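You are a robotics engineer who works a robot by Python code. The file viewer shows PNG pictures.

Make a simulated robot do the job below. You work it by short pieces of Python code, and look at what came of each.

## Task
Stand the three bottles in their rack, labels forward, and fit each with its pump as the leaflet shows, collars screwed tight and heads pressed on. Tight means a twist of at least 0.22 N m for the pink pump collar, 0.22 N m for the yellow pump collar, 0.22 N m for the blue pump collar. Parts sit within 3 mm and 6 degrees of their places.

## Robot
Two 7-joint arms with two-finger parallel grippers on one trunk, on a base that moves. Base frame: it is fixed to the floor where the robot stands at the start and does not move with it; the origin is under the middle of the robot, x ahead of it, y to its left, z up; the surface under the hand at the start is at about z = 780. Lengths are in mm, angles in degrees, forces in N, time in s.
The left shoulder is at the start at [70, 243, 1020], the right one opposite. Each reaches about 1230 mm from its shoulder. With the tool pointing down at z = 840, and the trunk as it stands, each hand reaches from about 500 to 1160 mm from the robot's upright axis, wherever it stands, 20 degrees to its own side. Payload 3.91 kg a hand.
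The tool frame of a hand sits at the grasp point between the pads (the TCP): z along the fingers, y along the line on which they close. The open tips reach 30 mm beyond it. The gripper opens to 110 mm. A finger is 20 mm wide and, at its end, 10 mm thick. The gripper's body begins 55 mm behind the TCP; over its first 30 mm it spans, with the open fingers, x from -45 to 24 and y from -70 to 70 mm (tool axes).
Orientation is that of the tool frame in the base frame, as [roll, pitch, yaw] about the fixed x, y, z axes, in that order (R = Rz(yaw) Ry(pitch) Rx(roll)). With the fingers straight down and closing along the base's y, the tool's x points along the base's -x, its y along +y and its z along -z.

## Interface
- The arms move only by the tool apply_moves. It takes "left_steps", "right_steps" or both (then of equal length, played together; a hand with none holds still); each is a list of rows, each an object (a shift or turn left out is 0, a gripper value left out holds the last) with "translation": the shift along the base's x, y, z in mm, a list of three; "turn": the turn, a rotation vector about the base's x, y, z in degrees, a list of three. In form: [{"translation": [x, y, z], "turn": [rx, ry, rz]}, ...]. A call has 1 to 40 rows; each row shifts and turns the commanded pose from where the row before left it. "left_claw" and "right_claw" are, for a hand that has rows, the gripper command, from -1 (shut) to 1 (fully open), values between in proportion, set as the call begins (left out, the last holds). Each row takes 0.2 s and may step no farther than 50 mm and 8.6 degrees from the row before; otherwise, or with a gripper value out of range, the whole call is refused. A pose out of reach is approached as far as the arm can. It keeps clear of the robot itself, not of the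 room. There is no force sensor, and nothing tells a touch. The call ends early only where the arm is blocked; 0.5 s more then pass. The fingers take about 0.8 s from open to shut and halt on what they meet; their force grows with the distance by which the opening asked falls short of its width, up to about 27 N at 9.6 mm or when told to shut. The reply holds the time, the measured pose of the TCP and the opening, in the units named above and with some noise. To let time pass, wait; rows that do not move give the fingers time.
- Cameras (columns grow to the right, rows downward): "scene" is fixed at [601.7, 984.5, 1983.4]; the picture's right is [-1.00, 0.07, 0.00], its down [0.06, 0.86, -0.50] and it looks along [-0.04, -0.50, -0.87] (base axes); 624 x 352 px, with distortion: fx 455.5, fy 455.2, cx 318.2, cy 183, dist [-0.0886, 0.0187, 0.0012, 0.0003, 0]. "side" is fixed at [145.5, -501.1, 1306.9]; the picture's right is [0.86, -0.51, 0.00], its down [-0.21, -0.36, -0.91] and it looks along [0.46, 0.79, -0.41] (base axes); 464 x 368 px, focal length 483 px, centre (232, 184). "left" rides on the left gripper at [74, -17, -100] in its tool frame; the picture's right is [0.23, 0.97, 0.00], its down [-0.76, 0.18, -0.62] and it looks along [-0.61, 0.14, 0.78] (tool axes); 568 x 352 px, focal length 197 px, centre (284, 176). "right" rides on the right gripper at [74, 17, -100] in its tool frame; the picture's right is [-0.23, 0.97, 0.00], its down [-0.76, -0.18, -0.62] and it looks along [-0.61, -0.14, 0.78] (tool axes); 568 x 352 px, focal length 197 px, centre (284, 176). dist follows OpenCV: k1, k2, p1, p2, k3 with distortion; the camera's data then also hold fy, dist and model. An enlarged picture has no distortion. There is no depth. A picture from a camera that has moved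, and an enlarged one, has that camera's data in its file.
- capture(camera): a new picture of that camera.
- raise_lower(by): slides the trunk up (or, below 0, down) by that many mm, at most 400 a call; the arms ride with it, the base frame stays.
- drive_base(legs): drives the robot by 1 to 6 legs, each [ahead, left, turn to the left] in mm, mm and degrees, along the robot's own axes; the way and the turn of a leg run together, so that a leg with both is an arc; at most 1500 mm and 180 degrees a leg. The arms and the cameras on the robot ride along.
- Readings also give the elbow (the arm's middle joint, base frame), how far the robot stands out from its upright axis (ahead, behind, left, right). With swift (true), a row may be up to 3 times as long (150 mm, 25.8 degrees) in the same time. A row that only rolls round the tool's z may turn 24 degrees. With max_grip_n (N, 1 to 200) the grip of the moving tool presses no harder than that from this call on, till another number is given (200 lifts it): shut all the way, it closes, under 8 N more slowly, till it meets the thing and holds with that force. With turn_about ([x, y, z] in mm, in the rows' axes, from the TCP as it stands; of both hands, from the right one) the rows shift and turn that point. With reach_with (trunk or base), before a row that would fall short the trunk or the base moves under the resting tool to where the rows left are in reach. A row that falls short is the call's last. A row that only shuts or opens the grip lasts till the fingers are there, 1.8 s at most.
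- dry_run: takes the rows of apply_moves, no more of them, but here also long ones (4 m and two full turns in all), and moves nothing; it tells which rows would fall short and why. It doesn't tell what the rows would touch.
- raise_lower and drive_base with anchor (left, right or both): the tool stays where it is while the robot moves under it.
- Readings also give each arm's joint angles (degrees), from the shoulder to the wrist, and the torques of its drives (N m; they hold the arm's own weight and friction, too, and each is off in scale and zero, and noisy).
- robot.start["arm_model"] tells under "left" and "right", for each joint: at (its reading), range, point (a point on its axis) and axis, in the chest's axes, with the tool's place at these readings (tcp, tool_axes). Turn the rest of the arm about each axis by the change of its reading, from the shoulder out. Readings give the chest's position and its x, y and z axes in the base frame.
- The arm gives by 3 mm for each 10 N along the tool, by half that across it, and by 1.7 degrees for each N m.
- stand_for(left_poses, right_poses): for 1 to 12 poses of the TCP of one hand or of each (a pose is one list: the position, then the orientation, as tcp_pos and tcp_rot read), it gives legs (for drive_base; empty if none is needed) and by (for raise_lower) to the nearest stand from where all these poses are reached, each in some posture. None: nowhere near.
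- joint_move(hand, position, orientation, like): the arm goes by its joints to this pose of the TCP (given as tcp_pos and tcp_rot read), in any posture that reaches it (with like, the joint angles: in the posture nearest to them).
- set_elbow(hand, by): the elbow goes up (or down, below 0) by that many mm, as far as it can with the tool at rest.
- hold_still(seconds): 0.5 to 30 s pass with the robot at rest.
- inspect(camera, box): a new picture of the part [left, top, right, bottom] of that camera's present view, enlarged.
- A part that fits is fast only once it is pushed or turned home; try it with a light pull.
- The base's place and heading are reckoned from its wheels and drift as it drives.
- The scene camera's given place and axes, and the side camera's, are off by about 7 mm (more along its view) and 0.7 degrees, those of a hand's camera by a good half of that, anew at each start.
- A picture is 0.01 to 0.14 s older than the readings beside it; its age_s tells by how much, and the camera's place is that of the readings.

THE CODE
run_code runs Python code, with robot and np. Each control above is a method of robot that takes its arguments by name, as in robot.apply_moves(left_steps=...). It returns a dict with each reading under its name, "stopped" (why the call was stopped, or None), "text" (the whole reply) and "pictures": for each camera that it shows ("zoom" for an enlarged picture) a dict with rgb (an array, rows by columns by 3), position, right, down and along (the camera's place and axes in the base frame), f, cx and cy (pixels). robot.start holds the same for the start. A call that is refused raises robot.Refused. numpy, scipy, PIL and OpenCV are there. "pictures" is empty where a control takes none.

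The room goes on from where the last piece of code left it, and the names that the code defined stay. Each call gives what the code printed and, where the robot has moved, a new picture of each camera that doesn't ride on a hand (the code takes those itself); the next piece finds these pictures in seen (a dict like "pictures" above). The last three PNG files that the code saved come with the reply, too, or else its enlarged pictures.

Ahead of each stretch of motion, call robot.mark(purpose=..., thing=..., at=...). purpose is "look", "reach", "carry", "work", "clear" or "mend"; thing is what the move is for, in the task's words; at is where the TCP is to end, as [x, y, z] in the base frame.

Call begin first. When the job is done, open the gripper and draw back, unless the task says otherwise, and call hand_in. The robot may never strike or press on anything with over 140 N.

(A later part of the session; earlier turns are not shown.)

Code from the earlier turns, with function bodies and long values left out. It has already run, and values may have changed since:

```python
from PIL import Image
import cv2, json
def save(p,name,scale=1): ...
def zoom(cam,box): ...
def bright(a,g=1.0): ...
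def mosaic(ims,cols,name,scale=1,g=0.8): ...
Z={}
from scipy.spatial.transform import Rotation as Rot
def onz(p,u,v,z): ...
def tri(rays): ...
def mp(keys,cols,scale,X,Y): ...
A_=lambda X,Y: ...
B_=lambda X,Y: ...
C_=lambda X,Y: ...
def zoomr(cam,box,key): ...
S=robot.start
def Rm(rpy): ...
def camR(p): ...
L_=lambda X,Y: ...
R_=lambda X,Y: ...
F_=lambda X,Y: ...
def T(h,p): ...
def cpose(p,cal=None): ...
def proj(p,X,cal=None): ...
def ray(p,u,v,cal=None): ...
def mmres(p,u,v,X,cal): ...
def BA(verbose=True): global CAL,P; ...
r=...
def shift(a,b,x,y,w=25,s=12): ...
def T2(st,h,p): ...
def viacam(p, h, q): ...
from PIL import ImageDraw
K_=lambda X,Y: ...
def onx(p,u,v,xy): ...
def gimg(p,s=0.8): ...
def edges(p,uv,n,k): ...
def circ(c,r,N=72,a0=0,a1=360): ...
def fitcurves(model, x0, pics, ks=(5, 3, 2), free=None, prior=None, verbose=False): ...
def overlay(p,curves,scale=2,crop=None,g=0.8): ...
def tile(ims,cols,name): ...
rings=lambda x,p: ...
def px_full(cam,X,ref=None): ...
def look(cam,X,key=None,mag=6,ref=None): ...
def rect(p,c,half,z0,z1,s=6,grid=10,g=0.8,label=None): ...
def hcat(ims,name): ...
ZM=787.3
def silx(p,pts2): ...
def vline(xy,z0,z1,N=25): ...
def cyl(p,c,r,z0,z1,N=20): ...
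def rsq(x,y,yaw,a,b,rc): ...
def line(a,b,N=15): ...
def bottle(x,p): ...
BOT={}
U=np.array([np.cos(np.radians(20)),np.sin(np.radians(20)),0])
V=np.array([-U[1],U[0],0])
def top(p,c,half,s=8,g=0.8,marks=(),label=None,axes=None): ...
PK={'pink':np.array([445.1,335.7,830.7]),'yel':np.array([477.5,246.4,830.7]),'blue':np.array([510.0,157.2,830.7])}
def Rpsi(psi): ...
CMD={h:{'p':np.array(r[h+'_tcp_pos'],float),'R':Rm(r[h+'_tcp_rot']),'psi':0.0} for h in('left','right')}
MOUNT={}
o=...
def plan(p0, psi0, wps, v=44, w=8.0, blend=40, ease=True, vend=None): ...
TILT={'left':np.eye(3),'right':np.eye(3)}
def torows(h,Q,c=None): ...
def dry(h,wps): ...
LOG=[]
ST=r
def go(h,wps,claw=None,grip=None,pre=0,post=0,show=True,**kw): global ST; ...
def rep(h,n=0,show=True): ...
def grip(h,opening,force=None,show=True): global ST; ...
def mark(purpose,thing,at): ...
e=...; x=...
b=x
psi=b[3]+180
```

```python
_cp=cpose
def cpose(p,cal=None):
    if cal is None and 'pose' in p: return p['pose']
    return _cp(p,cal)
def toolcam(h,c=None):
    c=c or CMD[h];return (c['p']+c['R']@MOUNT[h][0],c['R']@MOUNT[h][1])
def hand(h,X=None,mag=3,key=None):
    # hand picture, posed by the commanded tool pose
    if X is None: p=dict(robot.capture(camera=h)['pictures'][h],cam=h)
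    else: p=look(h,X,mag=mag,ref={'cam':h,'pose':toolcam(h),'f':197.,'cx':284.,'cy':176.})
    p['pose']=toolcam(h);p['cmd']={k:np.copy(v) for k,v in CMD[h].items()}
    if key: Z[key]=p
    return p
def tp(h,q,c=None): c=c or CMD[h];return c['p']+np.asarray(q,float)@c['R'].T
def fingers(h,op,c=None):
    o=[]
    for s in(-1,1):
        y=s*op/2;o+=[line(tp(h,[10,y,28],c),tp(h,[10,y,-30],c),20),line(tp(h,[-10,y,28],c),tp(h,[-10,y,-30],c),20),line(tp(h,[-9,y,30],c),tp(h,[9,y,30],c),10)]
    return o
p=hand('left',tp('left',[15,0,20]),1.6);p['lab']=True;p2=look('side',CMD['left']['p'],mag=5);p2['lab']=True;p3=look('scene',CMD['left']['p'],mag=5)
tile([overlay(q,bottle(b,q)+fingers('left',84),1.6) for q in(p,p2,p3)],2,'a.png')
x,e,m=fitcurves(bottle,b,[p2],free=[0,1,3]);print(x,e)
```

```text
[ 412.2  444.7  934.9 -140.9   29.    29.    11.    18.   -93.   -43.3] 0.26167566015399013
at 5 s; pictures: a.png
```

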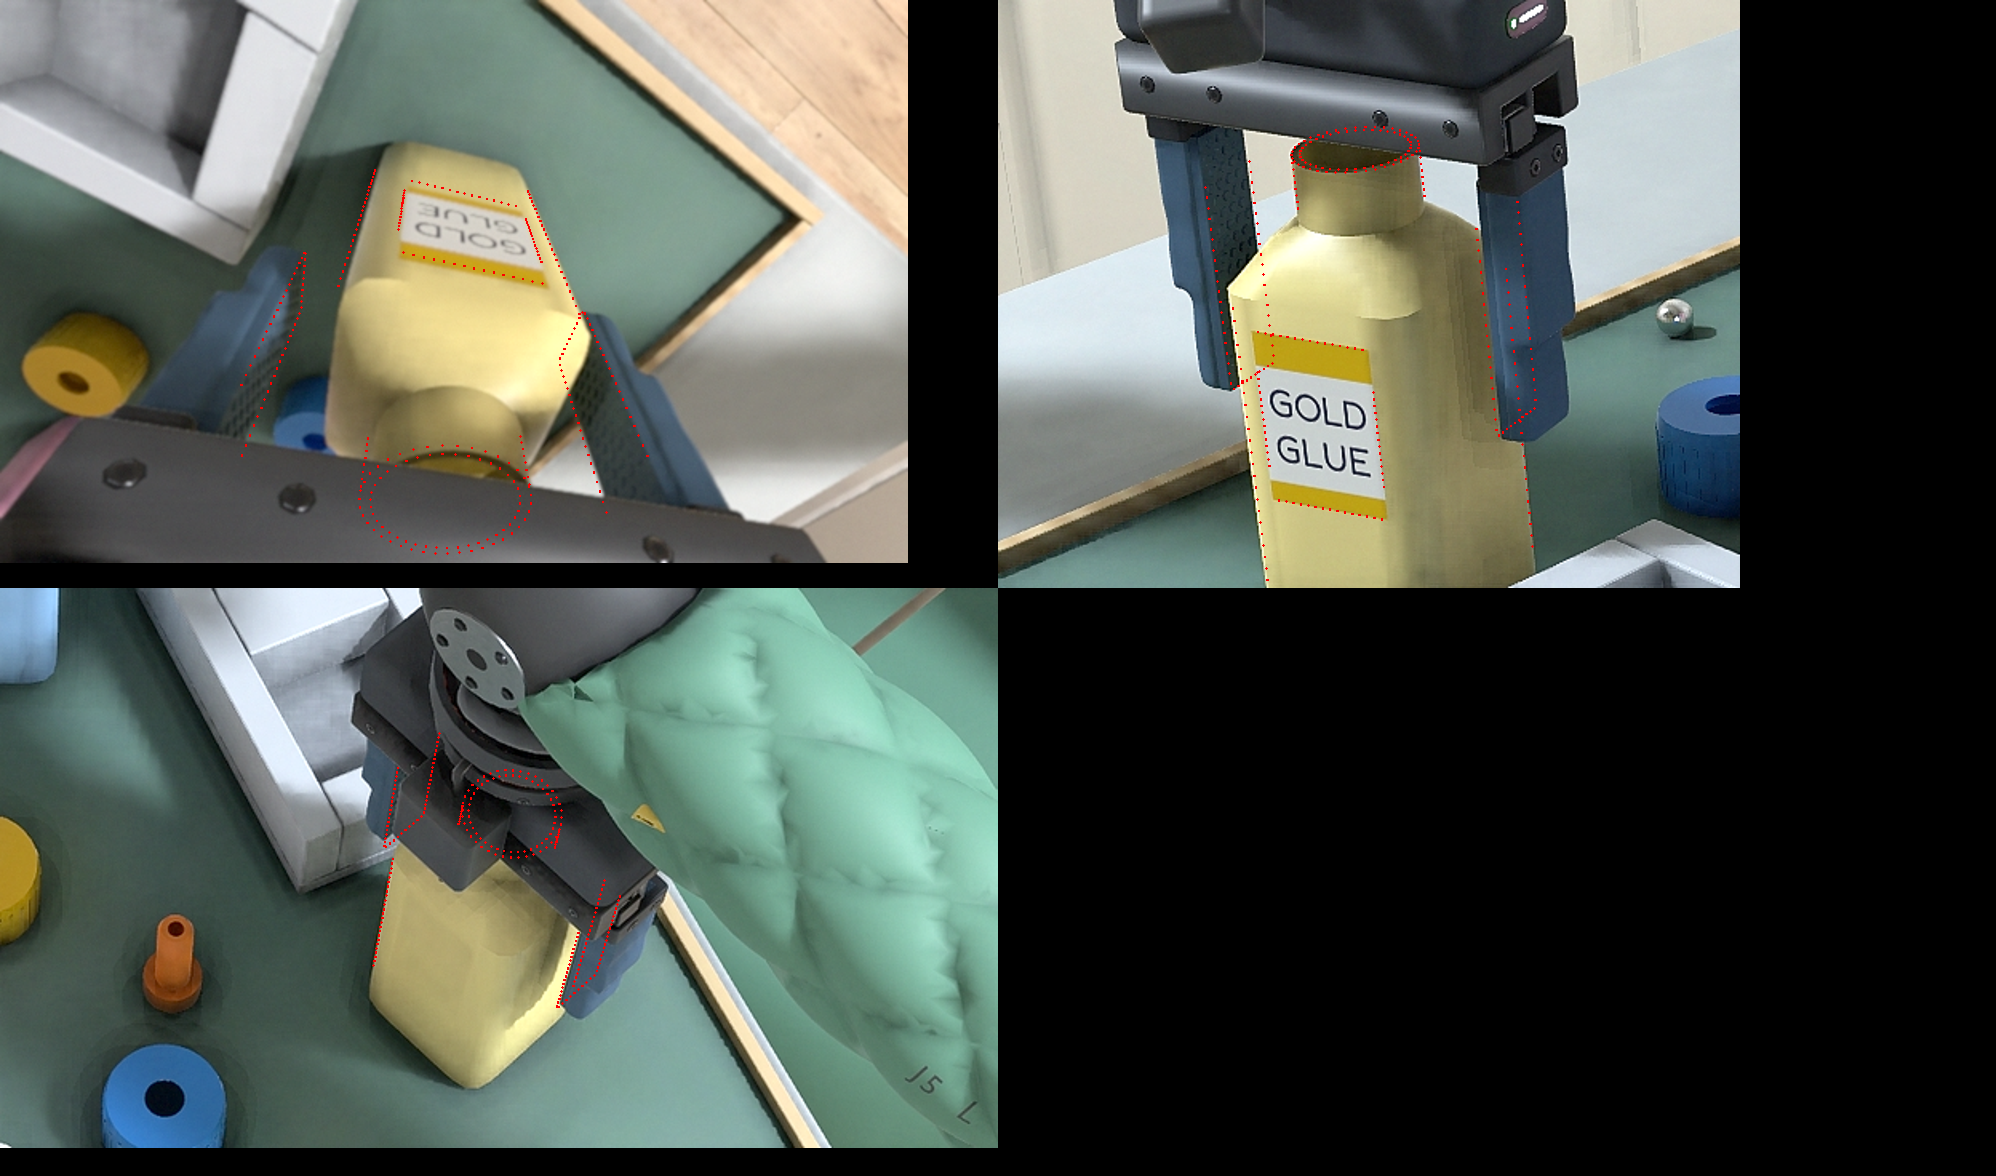

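```python
x,e,m=fitcurves(bottle,b,[p],ks=(8,5,3,2),free=[0,1,3]);print('hand cam',x[:4],e,'-> hand off by',b[:2]-x[:2])
grip('left',0,force=22)
mark('carry','yellow bottle',[*PK['yel'][:2],901.3])
zh=892+(830.7-ZM)+6
go('left',[(b[0],b[1],zh+22,psi,30,18),(*PK['yel'][:2],zh+22,20,40,14),(*PK['yel'][:2],zh,20,20)])
def xform(model,n0=6):
    # 6-dof wrapper: x[:3] origin, x[3:5] tilt about base x,y (deg), x[5] yaw; the model works in the part's frame
    def m(x,p):
        R=Rot.from_rotvec(np.radians([x[3],x[4],0])).as_matrix()@Rot.from_euler('z',x[5],degrees=True).as_matrix();o,Rc=cpose(p)
        q=dict(p);q['pose']=(R.T@(o-x[:3]),R.T@Rc);return [c@R.T+x[:3] for c in model(x[6:],q)]
    return m
def bot0(_,p):
    H=147.9;out=[vline(q,8,H-40,30) for q in silx(p,rsq(0,0,0,29,29,11))]
    if p['cam'] in('scene','side'): out+=cyl(p,[0,0],16.5,H-15,H-3,8)
    if p.get('lab'):
        f=lambda s,z:np.array([29.2,s*18,H+z]);l0=-93;l1=-43.3
        out+=[line(f(-.9,l0),f(.9,l0)),line(f(-.9,l1),f(.9,l1)),line(f(-1,l0+10),f(-1,l1-12)),line(f(1,l0+10),f(1,l1-12))]
    return out
bot6=xform(bot0)
def pocket(x,p):
    c=np.array(x[:3]);o=[]
    for s in(-1,1): o+=[line(c+s*29.9*V-27*U,c+s*29.9*V+27*U),line(c+s*29.9*U-27*V,c+s*29.9*U+27*V)]
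    return o
c=CMD['left']['p'];x0=np.array([c[0],c[1],c[2]-(892-ZM),0,0,200])
pa=look('side',x0[:3]+[0,0,60],mag=4.5);pa['lab']=True;pb=look('scene',x0[:3]+[0,0,40],mag=6);ph=hand('left',x0[:3]-29*U+[0,0,25],2.5);ph['lab']=True
x,e,m=fitcurves(bot6,x0,[pa,pb],ks=(6,4,2));print(x,e,m,'off U,V',(x[:3]-PK['yel'])@U,(x[:3]-PK['yel'])@V)
tile([overlay(q,bot6(x,q)+pocket(PK['yel'],q),1.6) for q in(pa,pb,ph)],2,'a.png')
```

```text
hand cam [ 412.7  446.5  934.9 -140.6] 0.2583570779355592 -> hand off by [-0.1 -1.8]
left t 6.1 n 1 cmd [412.6 444.7 892. ] 38.4 read-cmd [-0.7 -2.5  0.8] [ 0.1 -0.  -0.2] open 57.7 q [-57.0, 83.8, 71.4, 143.8, 99.2, -101.1, 87.3] tau [10.21, 18.38, 11.83, -2.22, 0.0, 0.03, -0.03]  
left t 8.6 n 10 cmd [477.5 246.4 941.4] 20.0 read-cmd [-0.1 -0.9  2.2] [0.2 0.1 0.2] open 57.7 q [-46.8, 117.8, 61.3, 141.4, 109.6, -82.3, 93.2] tau [24.4, 17.19, 13.05, -6.2, -0.13, 0.06, 0.11]  
[476.8 245.8 838.4   0.8   0.3 200.9] 0.3738163878309305 203 off U,V -0.8214388792382401 -0.3075983139505028
at 9 s; pictures: scene, side, a.png
```

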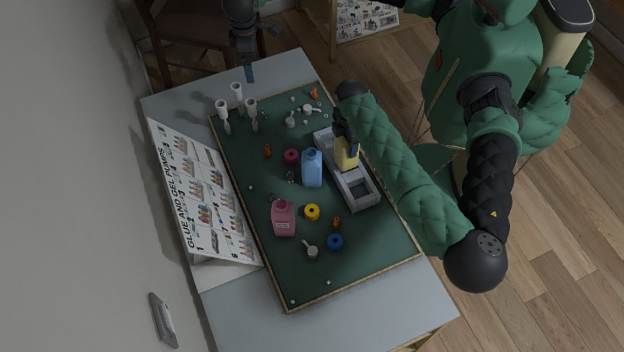

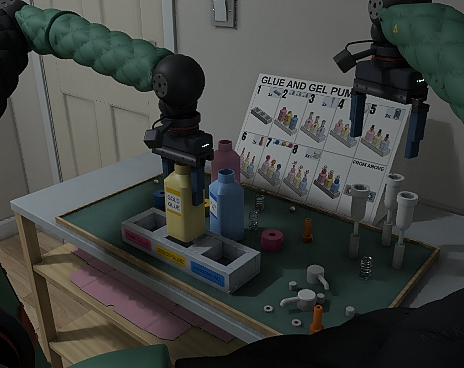

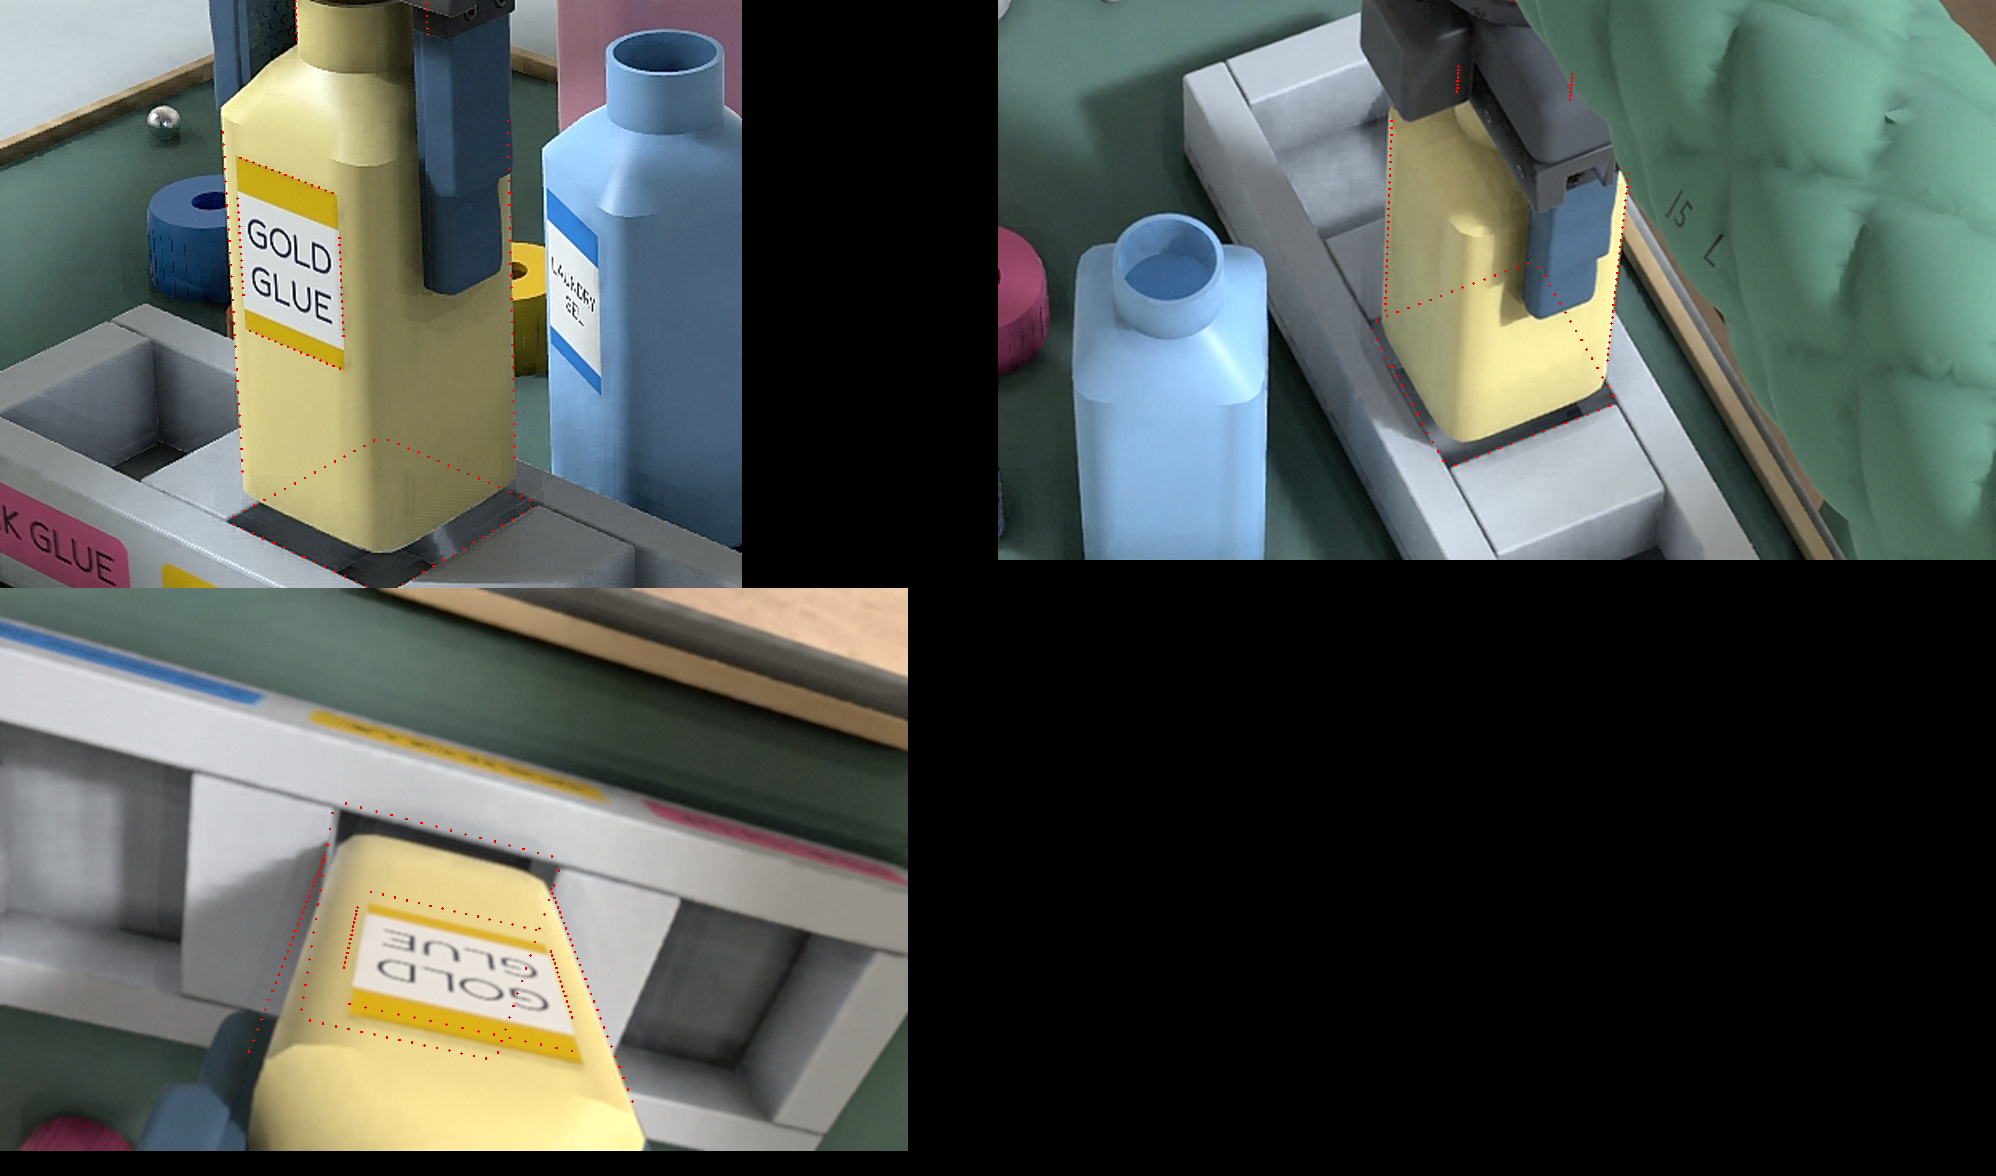

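```python
def withhand(model):
    def m(x,p):
        if 'cmd' not in p: return model(x[6:],p)
        t=p['cmd']['p'];Rd=Rot.from_rotvec(np.radians(x[3:6])).as_matrix();o,Rc=cpose(p)
        q=dict(p);q['pose']=(t+x[:3]+Rd@(o-t),Rd@Rc)
        return [(c-t-x[:3])@Rd+t for c in model(x[6:],q)]
    return m
def rackm(_,p,skip=()):
    o=[];c=PK['yel']
    for n in PK:
        a=PK[n]
        if n not in skip:
            for s in(-1,1): o+=[line(a+s*29.9*V-26*U,a+s*29.9*V+26*U,12),line(a+s*29.7*U-26*V,a+s*29.7*U+26*V,12)]
        else: o+=[line(a-29.7*U-26*V,a-29.7*U+26*V,12)]+[line(a+s*29.9*V-27*U,a+s*29.9*V-17*U,5) for s in(-1,1)]
    return o
def bot0(_,p):
    H=147.9;sq=rsq(0,0,0,29,29,11);out=[vline(q,8,H-40,30) for q in silx(p,sq)];o=cpose(p)[0]
    for n in(np.array([1.,0,0]),np.array([-1.,0,0]),np.array([0,1.,0]),np.array([0,-1.,0])):
        t=np.array([-n[1],n[0],0])
        if p.get('faces') is not None and tuple(n[:2]) in p['faces']: out.append(line(n*29-t*17+[0,0,ZB],n*29+t*17+[0,0,ZB],12))
    if p.get('lab'):
        f=lambda s,z:np.array([29.2,s*18,H+z]);l0=-93;l1=-43.3
        out+=[line(f(-.9,l0),f(.9,l0)),line(f(-.9,l1),f(.9,l1)),line(f(-1,l0+10),f(-1,l1-12)),line(f(1,l0+10),f(1,l1-12))]
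    return out
bot6=xform(bot0);ZB=1.0
def hoverbottle(n,x0=None,pics=None,h='left'):
    c=CMD[h]['p'];x0=np.array([c[0],c[1],c[2]-(892-ZM)+1.5,0,0,200]) if x0 is None else x0
    if pics is None:
        pa=look('side',x0[:3]+[0,0,55],mag=5);pb=look('scene',x0[:3]+[0,0,40],mag=6);ph=hand(h,x0[:3]-29*U+[0,0,25],2.2)
    else: pa,pb,ph=pics
    pa['lab']=ph['lab']=True;pa['faces']=[(1,0),(0,1)];pb['faces']=[(-1,0),(0,-1)];ph['faces']=[(1,0)]
    xb,e,m=fitcurves(bot6,x0,[pa,pb],ks=(6,4,2));print('fixed cams',xb,round(e,2))
    mr=withhand(lambda x,p:rackm(x,p,(n,)));xh,e,m=fitcurves(mr,np.r_[np.array(ST[h+'_tcp_pos'])-c,0,0,0],[ph],ks=(9,5,3),prior=lambda x:x[3:6]/0.1);print('hand',xh,round(e,2))
    mm=withhand(lambda x,p:bot6(x,p)+(rackm(x,p,(n,)) if 'cmd' in p else []))
    x,e,m=fitcurves(mm,np.r_[xh,xb],[pa,pb,ph],ks=(6,3,2),prior=lambda x:x[3:6]/0.15)
    d=x[6:9]-PK[n];print('joint hand',x[:6],'bottle',x[6:],round(e,2),'off U,V',round(d@U,2),round(d@V,2))
    tile([overlay(q,mm(x,q),1.6) for q in(pa,pb,ph)],2,'a.png');return x
x=hoverbottle('yel',pics=(pa,pb,ph))
```

```text
fixed cams [477.6 247.7 839.4   2.3  -0.4 200.9] 0.49
hand [-1.6 -1.8  1.8  0.5  0.   0.3] 0.25
joint hand [-1.8 -2.6  1.8  0.8 -0.1  0.4] bottle [477.6 247.6 839.1   1.9  -0.3 201.1] 0.28 off U,V 0.54 1.06
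at 9 s; pictures: a.png
```

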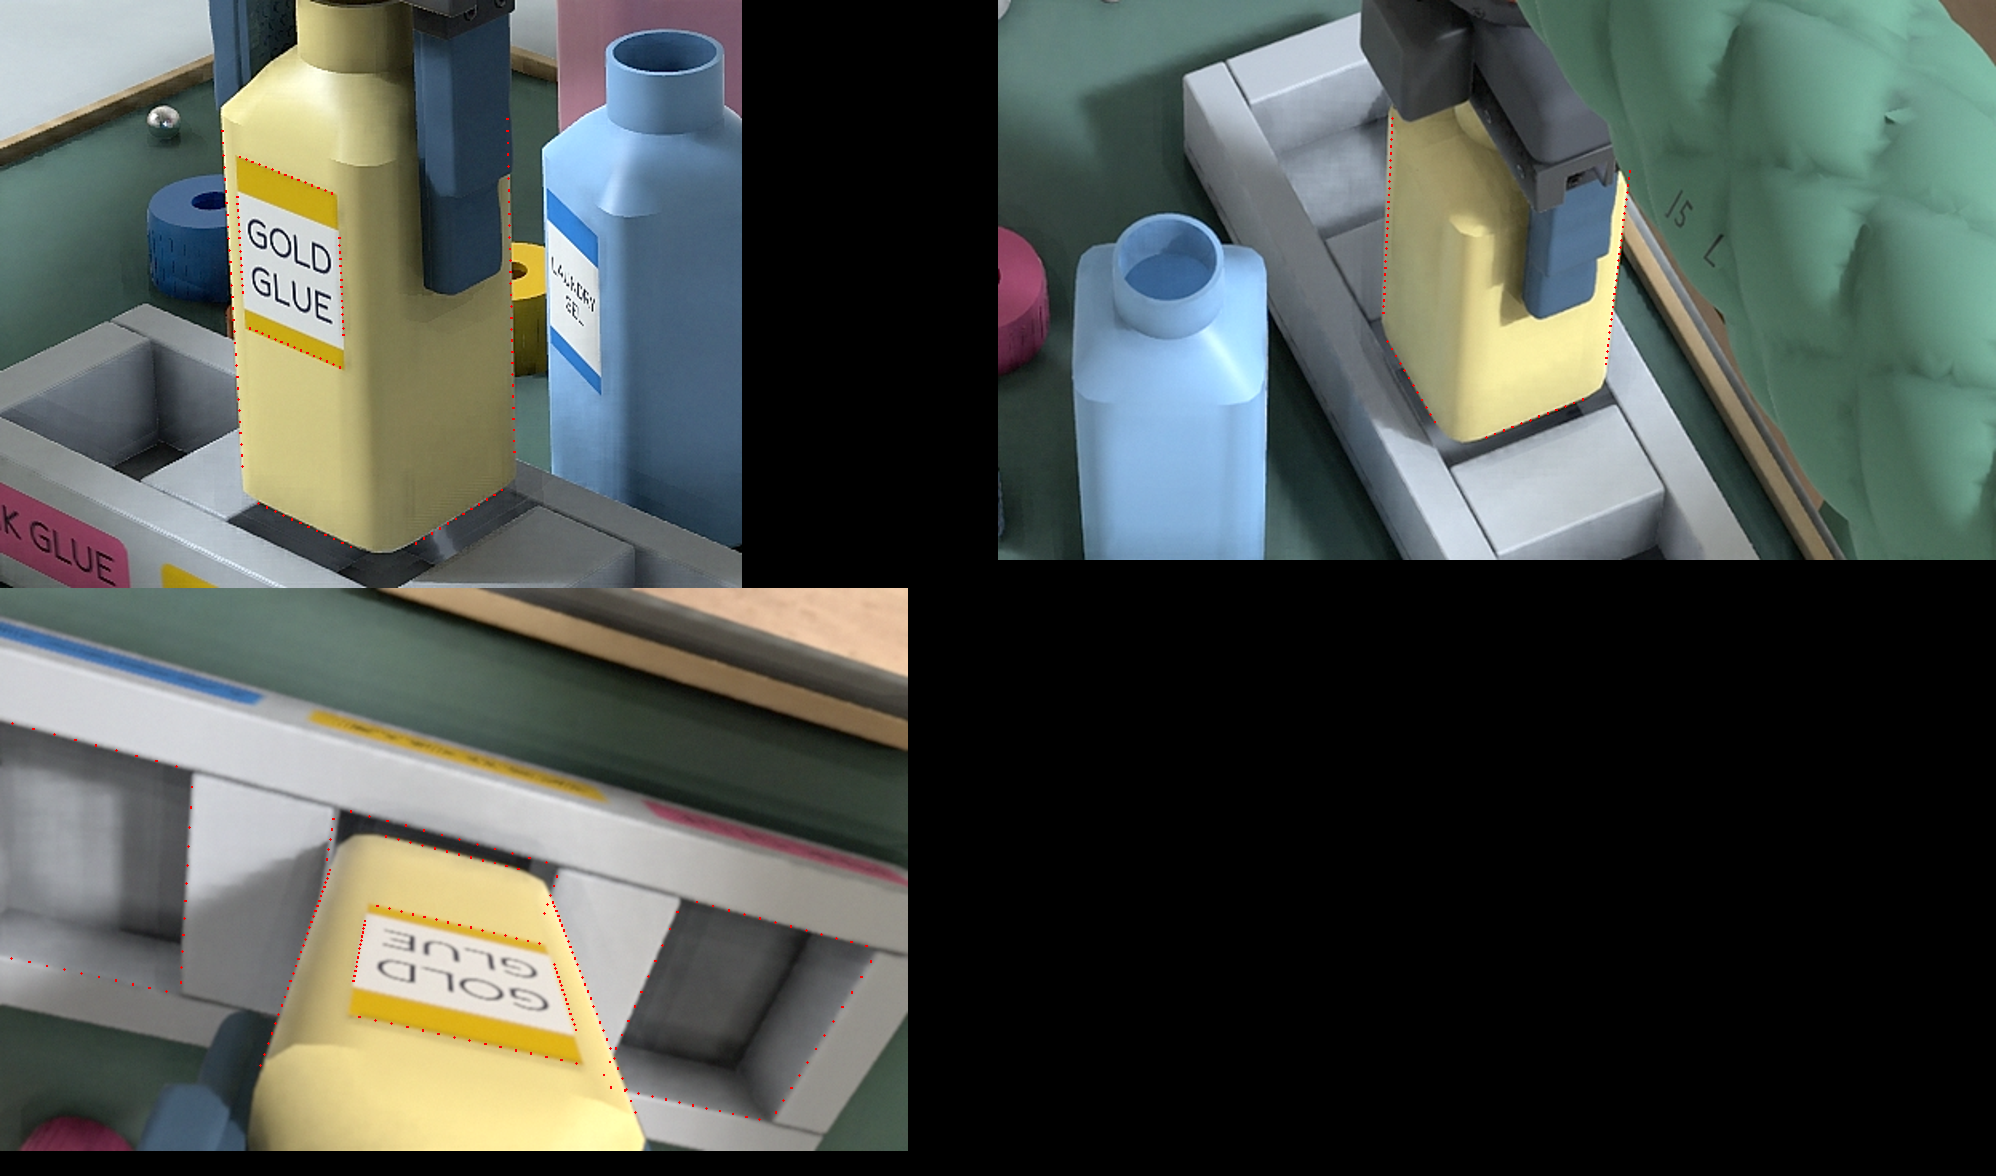

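```python
def bot0(d,p):
    a,b_,rc,lw,l0,l1,zb=d if len(d) else BD
    H=147.9;sq=rsq(0,0,0,a,b_,rc);out=[vline(q,8,H-40,30) for q in silx(p,sq)]
    for n in p.get('faces',[]):
        n=np.array([n[0],n[1],0.]);t=np.array([-n[1],n[0],0]);w=a if n[0] else b_
        out.append(line(n*w-t*17+[0,0,zb],n*w+t*17+[0,0,zb],12))
    if p.get('neck'): out+=[circ([0,0,H],16.5,30),circ([0,0,H],14.4,30)]
    if p.get('lab'):
        f=lambda s,z:np.array([a+.2,s*lw,H+z])
        out+=[line(f(-.9,l0),f(.9,l0)),line(f(-.9,l1),f(.9,l1)),line(f(-1,l0+10),f(-1,l1-12)),line(f(1,l0+10),f(1,l1-12))]
    return out
bot6=xform(bot0);BD=[29,29,11,18,-93,-43.3,1.0]
for k,f in(('sblue',[(0,-1)]),('mblueN',[]),('spink',[(1,0)]),('mpink',[]),('lblue',[(1,0)])): Z[k]['faces']=f;Z[k]['neck']=True
for n,pk in(('blueN',['sblue','mblueN','lblue']),('pinkN',['spink','mpink'])):
    b=BOT[n];x,e,m=fitcurves(bot6,np.r_[b[0],b[1],ZM,0,0,b[3],BD],[Z[k] for k in pk],ks=(3,2),free=[0,1,2,5,6,7,8,9,10,11,12],prior=lambda x:(x[6:]-BD)*0.3);print(n,x.round(2).tolist(),e)
mm=withhand(lambda x,p:bot6(x,p)+(rackm(x,p,('yel',)) if 'cmd' in p else []))
for wt in(0.01,3,30):
    x,e,m=fitcurves(mm,np.r_[-1.6,-1.8,1.8,.5,0,.3,477.2,246.5,839,.5,0,201,BD],[pa,pb,ph],ks=(5,3,2),prior=lambda x:np.r_[x[3:6]/.3,(x[12:]-BD)*.5,(x[9]-.3)*wt]);print(wt,x.round(2).tolist(),e)
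```

```text
blueN [581.06, 270.95, 787.69, 0.0, 0.0, 175.21, 29.03, 29.03, 10.19, 18.16, -93.38, -43.37, 3.86] 0.36305744945669577
pinkN [668.49, 427.17, 787.36, 0.0, 0.0, 84.51, 29.01, 28.91, 10.3, 18.02, -93.42, -43.35, 2.49] 0.24392429521253528
0.01 [-1.53, -1.29, 2.11, 0.26, 0.09, 0.23, 477.6, 247.39, 837.78, 0.86, 0.23, 200.56, 28.92, 28.75, 9.35, 18.1, -93.2, -43.62, 2.27] 0.24425306987155562
3 [-1.53, -1.27, 2.13, 0.25, 0.09, 0.23, 477.6, 247.38, 837.77, 0.83, 0.23, 200.56, 28.91, 28.77, 9.37, 18.11, -93.21, -43.61, 2.28] 0.24320466987627384
30 [-1.53, -1.26, 2.13, 0.24, 0.09, 0.23, 477.6, 247.37, 837.76, 0.82, 0.23, 200.56, 28.91, 28.77, 9.37, 18.11, -93.2, -43.61, 2.28] 0.24316343020035075
at 9 s; pictures: none, as the robot has not moved
```

```python
BD=[29,28.9,10,18.1,-93.3,-43.4,2.4]
TILT['left']=Rot.from_rotvec(np.radians([-0.35,-0.1,0])).as_matrix()
c=CMD['left']['p']+[-0.2,-0.2,0]
go('left',[(c[0],c[1],938,19.6,6,1),(c[0],c[1],925,19.6,7),(c[0],c[1],899.9,19.6,14)])
pa=look('side',PK['yel']+[0,0,35],mag=5);pb=look('scene',PK['yel']+[0,0,30]);pa['lab']=True
x,e,m=fitcurves(bot6,np.r_[PK['yel'][:2],796.6,0,0,200],[pa,pb],ks=(5,3,2),prior=lambda x:np.r_[x[3:5]/.3,(x[:2]-PK['yel'][:2])/.3]);print(x,e)
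tile([overlay(q,bot6(x,q),1.4) for q in(pa,pb)],2,'a.png')
```

```text
left t 10.0 n 5 cmd [477.3 246.2 899.9] 19.6 read-cmd [ 0.5 -1.8  1.3] [ 0.2 -0.1 -0.1] open 57.5 q [-46.9, 118.9, 55.0, 142.7, 104.6, -77.2, 93.4] tau [25.37, 15.68, 12.56, -3.09, -0.13, 0.15, 0.07]  
[478.  246.4 796.    0.8   0.  199.9] 0.23951231826912076
at 10 s; pictures: scene, side, a.png
```

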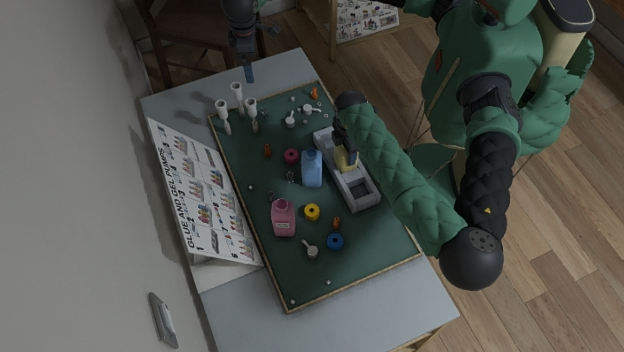

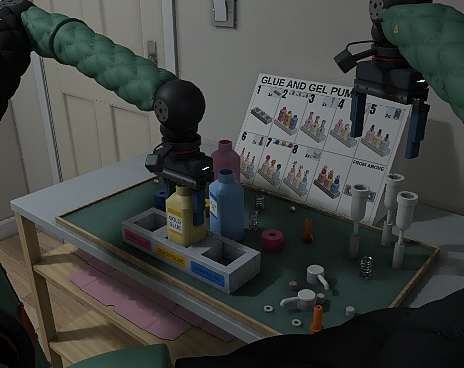

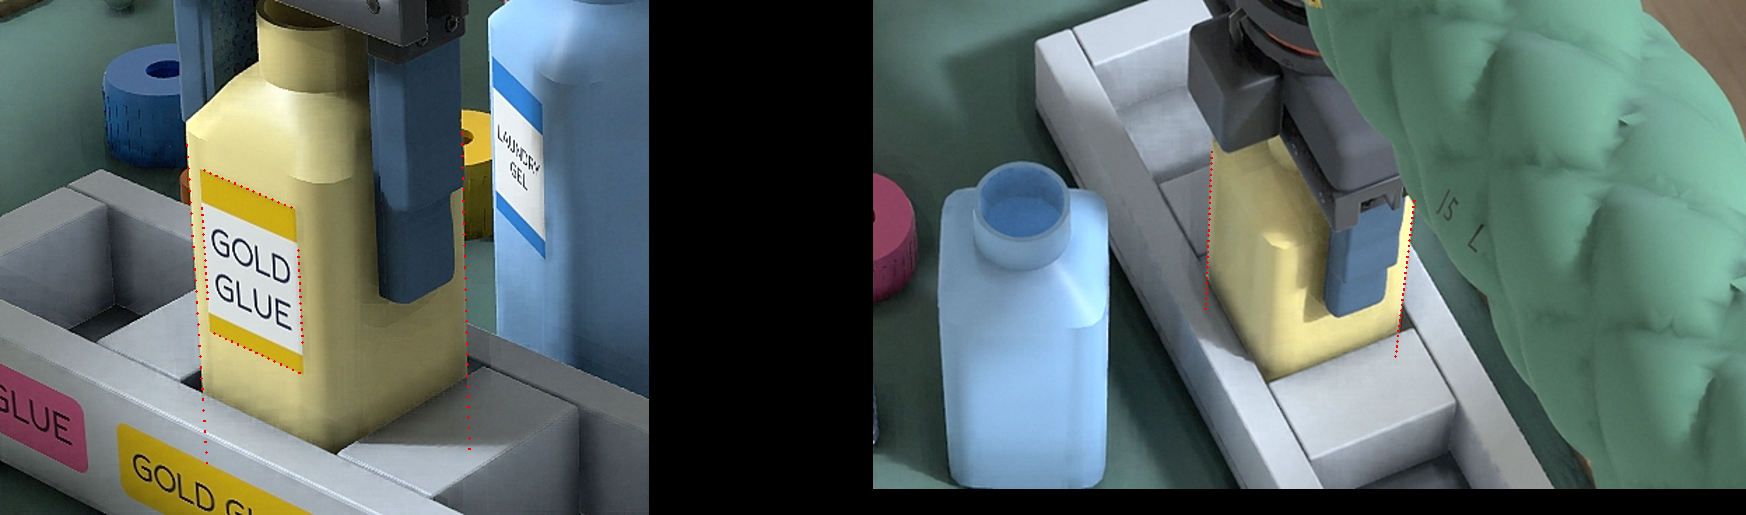

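```python
OFF={'left':np.array([-0.4,-1.7,1.4]),'right':np.zeros(3)}
mark('clear','yellow bottle',[*CMD['left']['p'][:2],990])
grip('left',80)
b=BOT['blueN'];t=np.array([b[0],b[1],892])-OFF['left'];c=CMD['left']['p']
mark('reach','blue bottle',t)
go('left',[(c[0],c[1],1000,19.6,40,20),(t[0],t[1],1000,b[3]-180,44,25),(*t,b[3]-180,32)])
def checkbottle(b):
    p=hand('left',tp('left',[15,0,20]),1.6);p['lab']=True
    x,e,m=fitcurves(bot6,np.r_[np.array([b[0],b[1],ZM])-OFF['left'],0,0,b[3]],[p],ks=(8,5,3,2),free=[0,1,2,5]);print('bottle in tool frame',(x[:3]-CMD['left']['p'])@CMD['left']['R'],'yaw',x[5],e,'hand off',np.array([b[0],b[1],ZM])-x[:3])
    tile([overlay(p,bot6(x,p)+fingers('left',80),1.4)],1,'a.png');return x
x=checkbottle(b)
```

```text
left t 10.5 n 1 cmd [477.3 246.2 899.9] 19.6 read-cmd [ 0.4 -1.7  1.6] [ 0.2 -0.1 -0.1] open 79.3 q [-46.9, 118.8, 55.0, 142.7, 104.6, -77.2, 93.4] tau [25.2, 16.04, 13.23, -4.74, 0.06, -0.16, -0.02]  
left t 13.3 n 11 cmd [581.4 272.6 890.6] -4.8 read-cmd [-1.2 -1.4  1.3] [ 0.4  0.1 -0. ] open 79.3 q [-49.3, 121.7, 52.3, 130.3, 104.1, -76.0, 58.6] tau [30.33, 16.33, 14.87, -4.23, -0.09, -0.02, 0.08]  
bottle in tool frame [ -1.4  -0.7 101.1] yaw 175.37907507448958 0.28788952443565696 hand off [-1.9 -0.3 -2.3]
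at 13 s; pictures: scene, side, a.png
```

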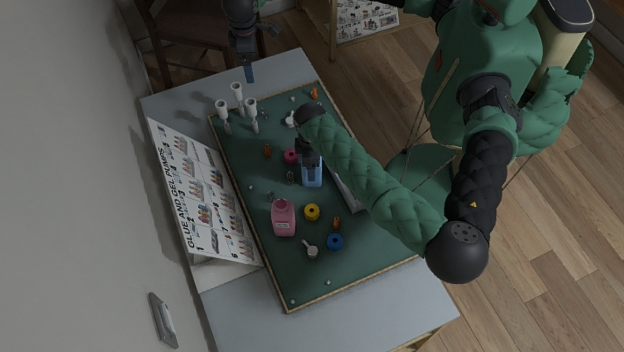

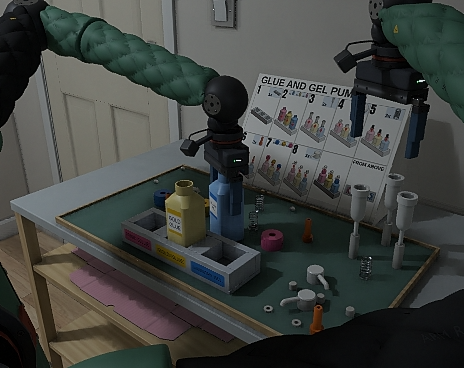

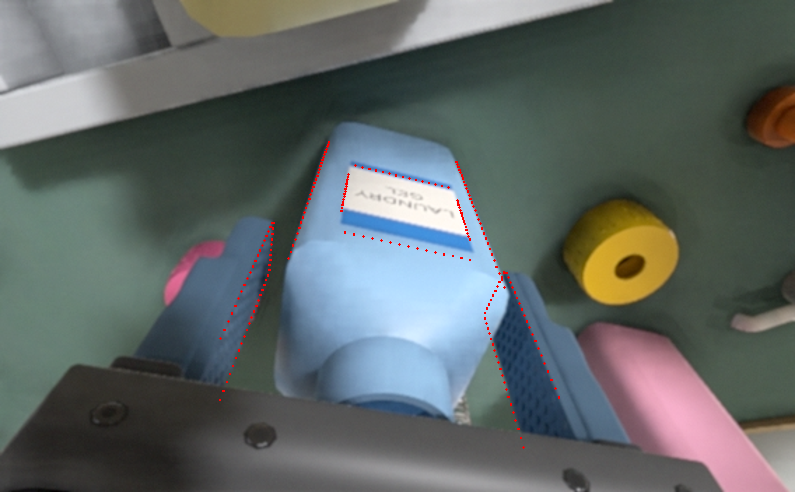

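```python
def uv(u,v): return (u*U+v*V)[:2]
grip('left',0,force=22)
t=np.r_[PK['blue'][:2],892+(830.7-ZM)+6]-OFF['left'];c=CMD['left']['p']
mark('carry','blue bottle',t-[0,0,40])
go('left',[(c[0],c[1],955,CMD['left']['psi'],30,18),(*uv(615,-25),960,15,40,35),(t[0],t[1],956,19.8,30,12),(*t,19.8,15)])
def hoverbottle(n,h='left',skip=None):
    c=CMD[h]['p'];x0=np.r_[np.array(ST[h+'_tcp_pos'])-[0,0,892-ZM],0,0,200]
    pa=look('side',x0[:3]+[0,0,55],mag=5);pb=look('scene',x0[:3]+[0,0,40],mag=6);ph=hand(h,x0[:3]-29*U+[0,0,25],2.2)
    pa['lab']=ph['lab']=True;pa['faces']=[(1,0),(0,1)];pb['faces']=[(-1,0),(0,-1)];ph['faces']=[(1,0)]
    xb,e,m=fitcurves(bot6,x0,[pa,pb],ks=(6,4,2),prior=lambda x:x[3:5]/.2);print('fixed cams',xb,round(e,2))
    mr=withhand(lambda x,p:rackm(x,p,skip));xh,e,m=fitcurves(mr,np.r_[np.array(ST[h+'_tcp_pos'])-c,0,0,0],[ph],ks=(9,5,3),prior=lambda x:x[3:6]/0.1);print('hand',xh,round(e,2))
    mm=withhand(lambda x,p:bot6(x,p)+(rackm(x,p,skip) if 'cmd' in p else []))
    x,e,m=fitcurves(mm,np.r_[xh,xb],[pa,pb,ph],ks=(5,3,2),prior=lambda x:np.r_[x[3:6]/0.15,x[9:11]/.3])
    d=x[6:9]-PK[n];print('joint hand',x[:6],'bottle',x[6:],round(e,2),'off U,V',round(d@U,2),round(d@V,2))
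    tile([overlay(q,mm(x,q),1.5) for q in(pa,pb,ph)],2,'a.png');return x
x=hoverbottle('blue',skip=('blue','yel'))
```

```text
left t 14.6 n 1 cmd [581.4 272.6 890.6] -4.8 read-cmd [-2.1 -0.8  2.3] [ 0.2 -0.3 -0.1] open 57.4 q [-49.2, 121.5, 52.3, 130.4, 103.9, -75.8, 58.7] tau [30.0, 15.45, 14.39, -3.92, 0.0, -0.08, 0.04]  
left t 16.8 n 9 cmd [510.4 158.9 940. ] 19.8 read-cmd [-0.8 -1.7  3.1] [ 0.1 -0.  -0.2] open 57.4 q [-43.7, 133.6, 56.3, 136.9, 113.0, -70.6, 96.9] tau [29.77, 10.97, 13.08, -7.52, -0.09, 0.0, 0.0]  
fixed cams [509.6 157.1 836.7  -0.3   0.2 199.3] 0.24
hand [-2.6 -1.7  3.  -0.  -0.  -0.4] 0.27
joint hand [-2.5 -2.1  2.4  0.2  0.  -0.4] bottle [509.6 157.1 836.7  -0.3   0.2 199.5] 0.24 off U,V -0.41 0.05
at 17 s; pictures: scene, side, a.png
```

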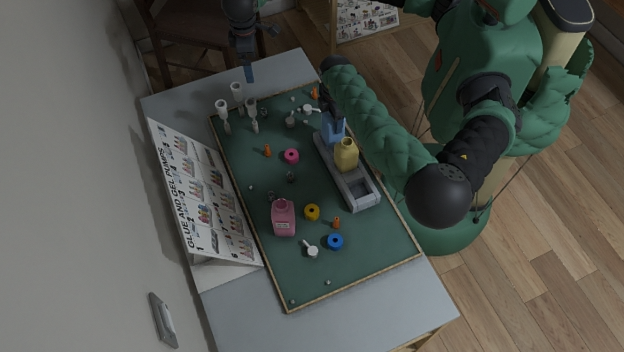

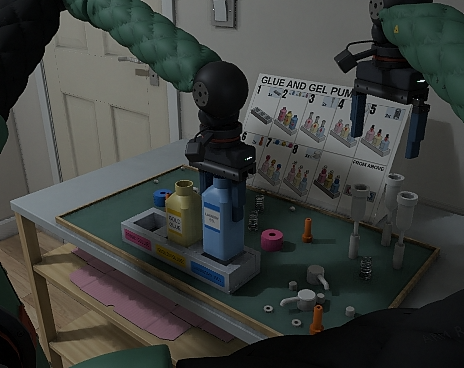

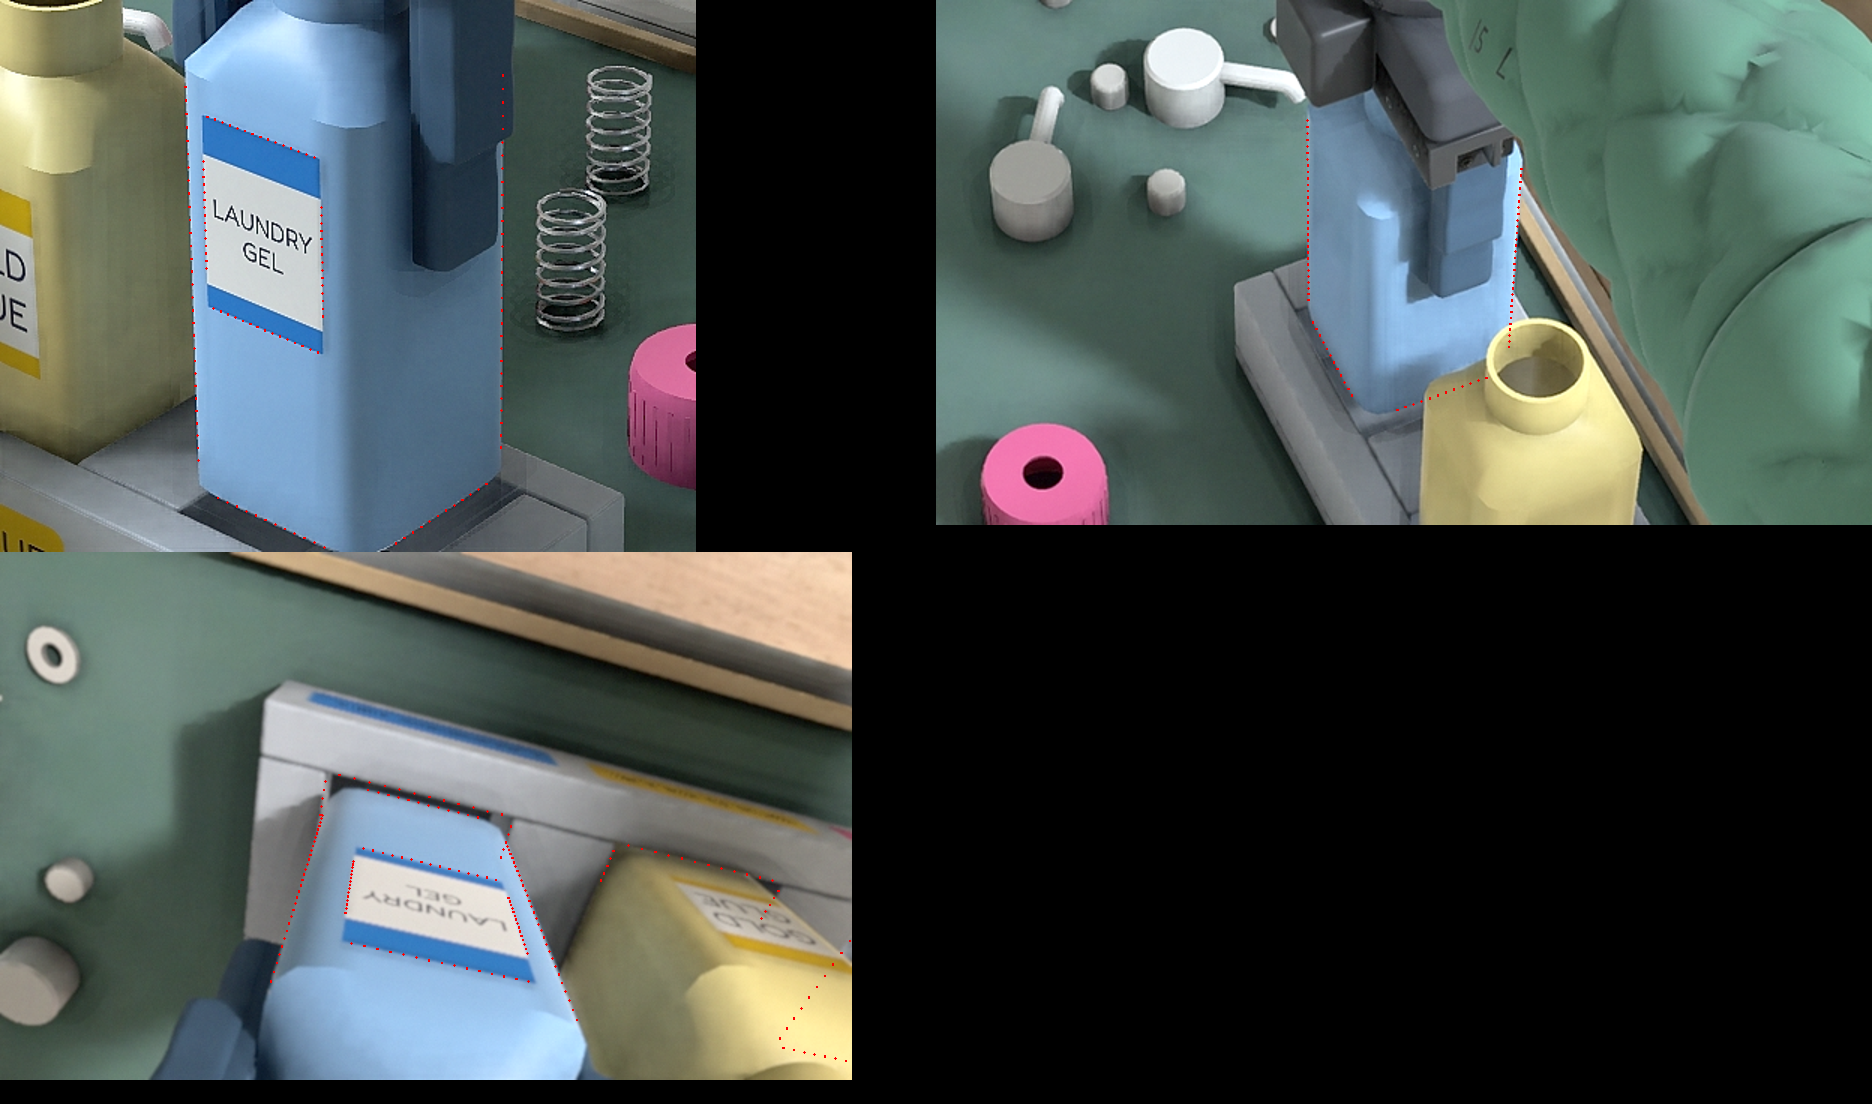

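```python
c=CMD['left']['p']+0.2*U+[0,0.2,0]
go('left',[(c[0],c[1],c[2]-14,20.2,7),(c[0],c[1],c[2]-40.6,20.2,14)])
def seated(n):
    pa=look('side',PK[n]+[0,0,35],mag=5);pb=look('scene',PK[n]+[0,0,30]);pa['lab']=True
    x,e,m=fitcurves(bot6,np.r_[PK[n][:2],796.6,0,0,200],[pa,pb],ks=(5,3,2),prior=lambda x:np.r_[x[3:5]/.3,(x[:2]-PK[n][:2])/.3]);print(x,e)
    tile([overlay(q,bot6(x,q),1.2) for q in(pa,pb)],2,'a.png');return x
x=seated('blue')
```

```text
left t 18.2 n 5 cmd [510.6 159.2 899.4] 20.2 read-cmd [-0.6 -3.7  1.7] [-0.1  0.4 -0.2] open 57.4 q [-46.7, 134.4, 53.8, 137.7, 108.5, -67.5, 99.1] tau [30.51, 10.64, 13.36, -6.8, -0.65, -0.13, 0.08]  
[510.6 157.  796.   -0.6   0.4 199.7] 0.2395413685030511
at 18 s; pictures: scene, side, a.png
```

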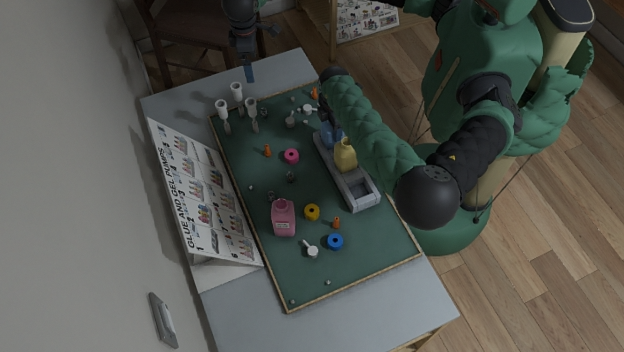

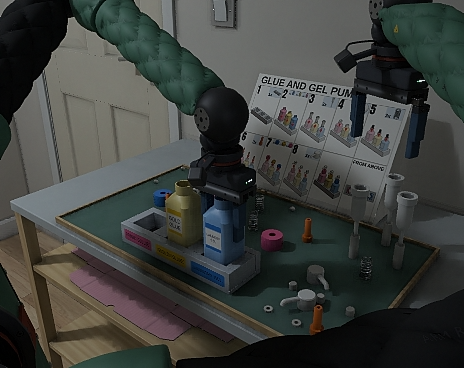

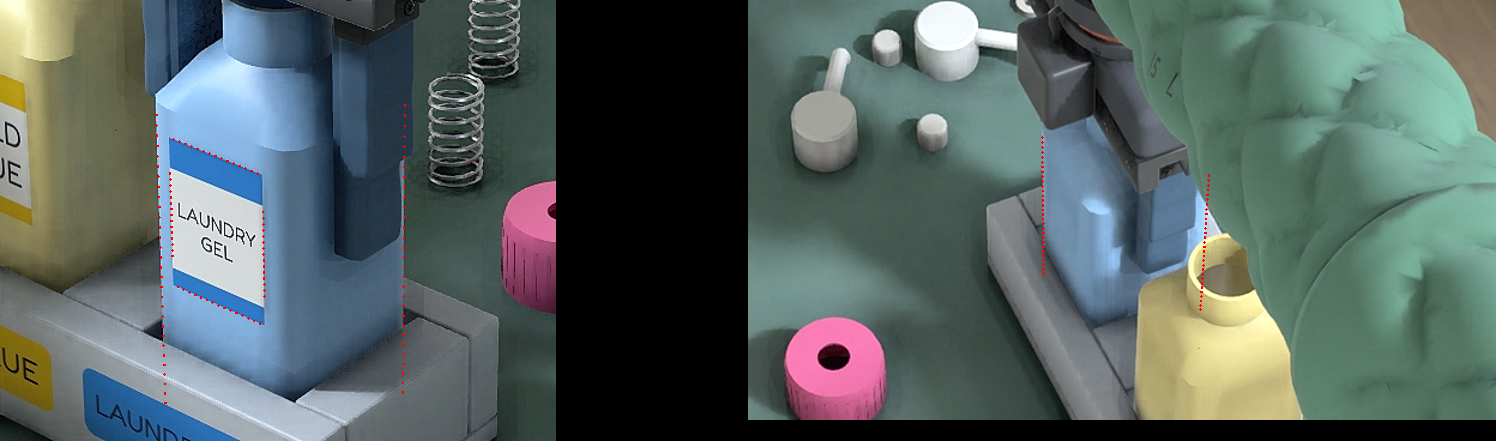

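```python
OFF['left']=np.array([-0.8,-1.7,1.8])
mark('clear','blue bottle',[*CMD['left']['p'][:2],995])
grip('left',80)
b=BOT['pinkN'];t=np.array([b[0],b[1],892])-OFF['left'];c=CMD['left']['p']
mark('reach','pink bottle',t)
go('left',[(c[0],c[1],1005,20,40,20),(t[0],t[1],1000,b[3]-180,44,20),(*t,b[3]-180,32)])
p=hand('left',tp('left',[15,0,20]),1.6);p['lab']=True
x=np.r_[np.array([b[0],b[1],ZM])-(np.array(ST['left_tcp_pos'])-CMD['left']['p']),0,0,b[3]]
x,e,m=fitcurves(bot6,x,[p],ks=(4,3,2),free=[0,1,5]);print((x[:3]-CMD['left']['p'])@CMD['left']['R'],x,e)
tile([overlay(p,bot6(x,p)+fingers('left',80),1.4)],1,'a.png')
```

```text
left t 18.9 n 1 cmd [510.6 159.2 899.4] 20.2 read-cmd [-0.8 -3.9  1.6] [0.3 0.1 0. ] open 80.3 q [-46.6, 134.6, 53.8, 137.8, 108.2, -67.5, 99.4] tau [30.56, 11.19, 12.43, -6.01, -0.03, 0.07, 0.01]  
left t 23.7 n 22 cmd [669.3 429.  890.2] -95.4 read-cmd [-0.6 -1.3  1.4] [-0.1 -0.4 -0. ] open 80.3 q [-47.8, 113.3, 47.6, 115.5, 102.5, -80.3, -53.5] tau [29.4, 20.95, 17.95, -3.36, -0.18, -0.08, 0.05]  
[ -0.4   0.3 104.3] [669.8 428.  785.9   0.    0.   84.5] 0.23342476039024657
at 24 s; pictures: scene, side, a.png
```

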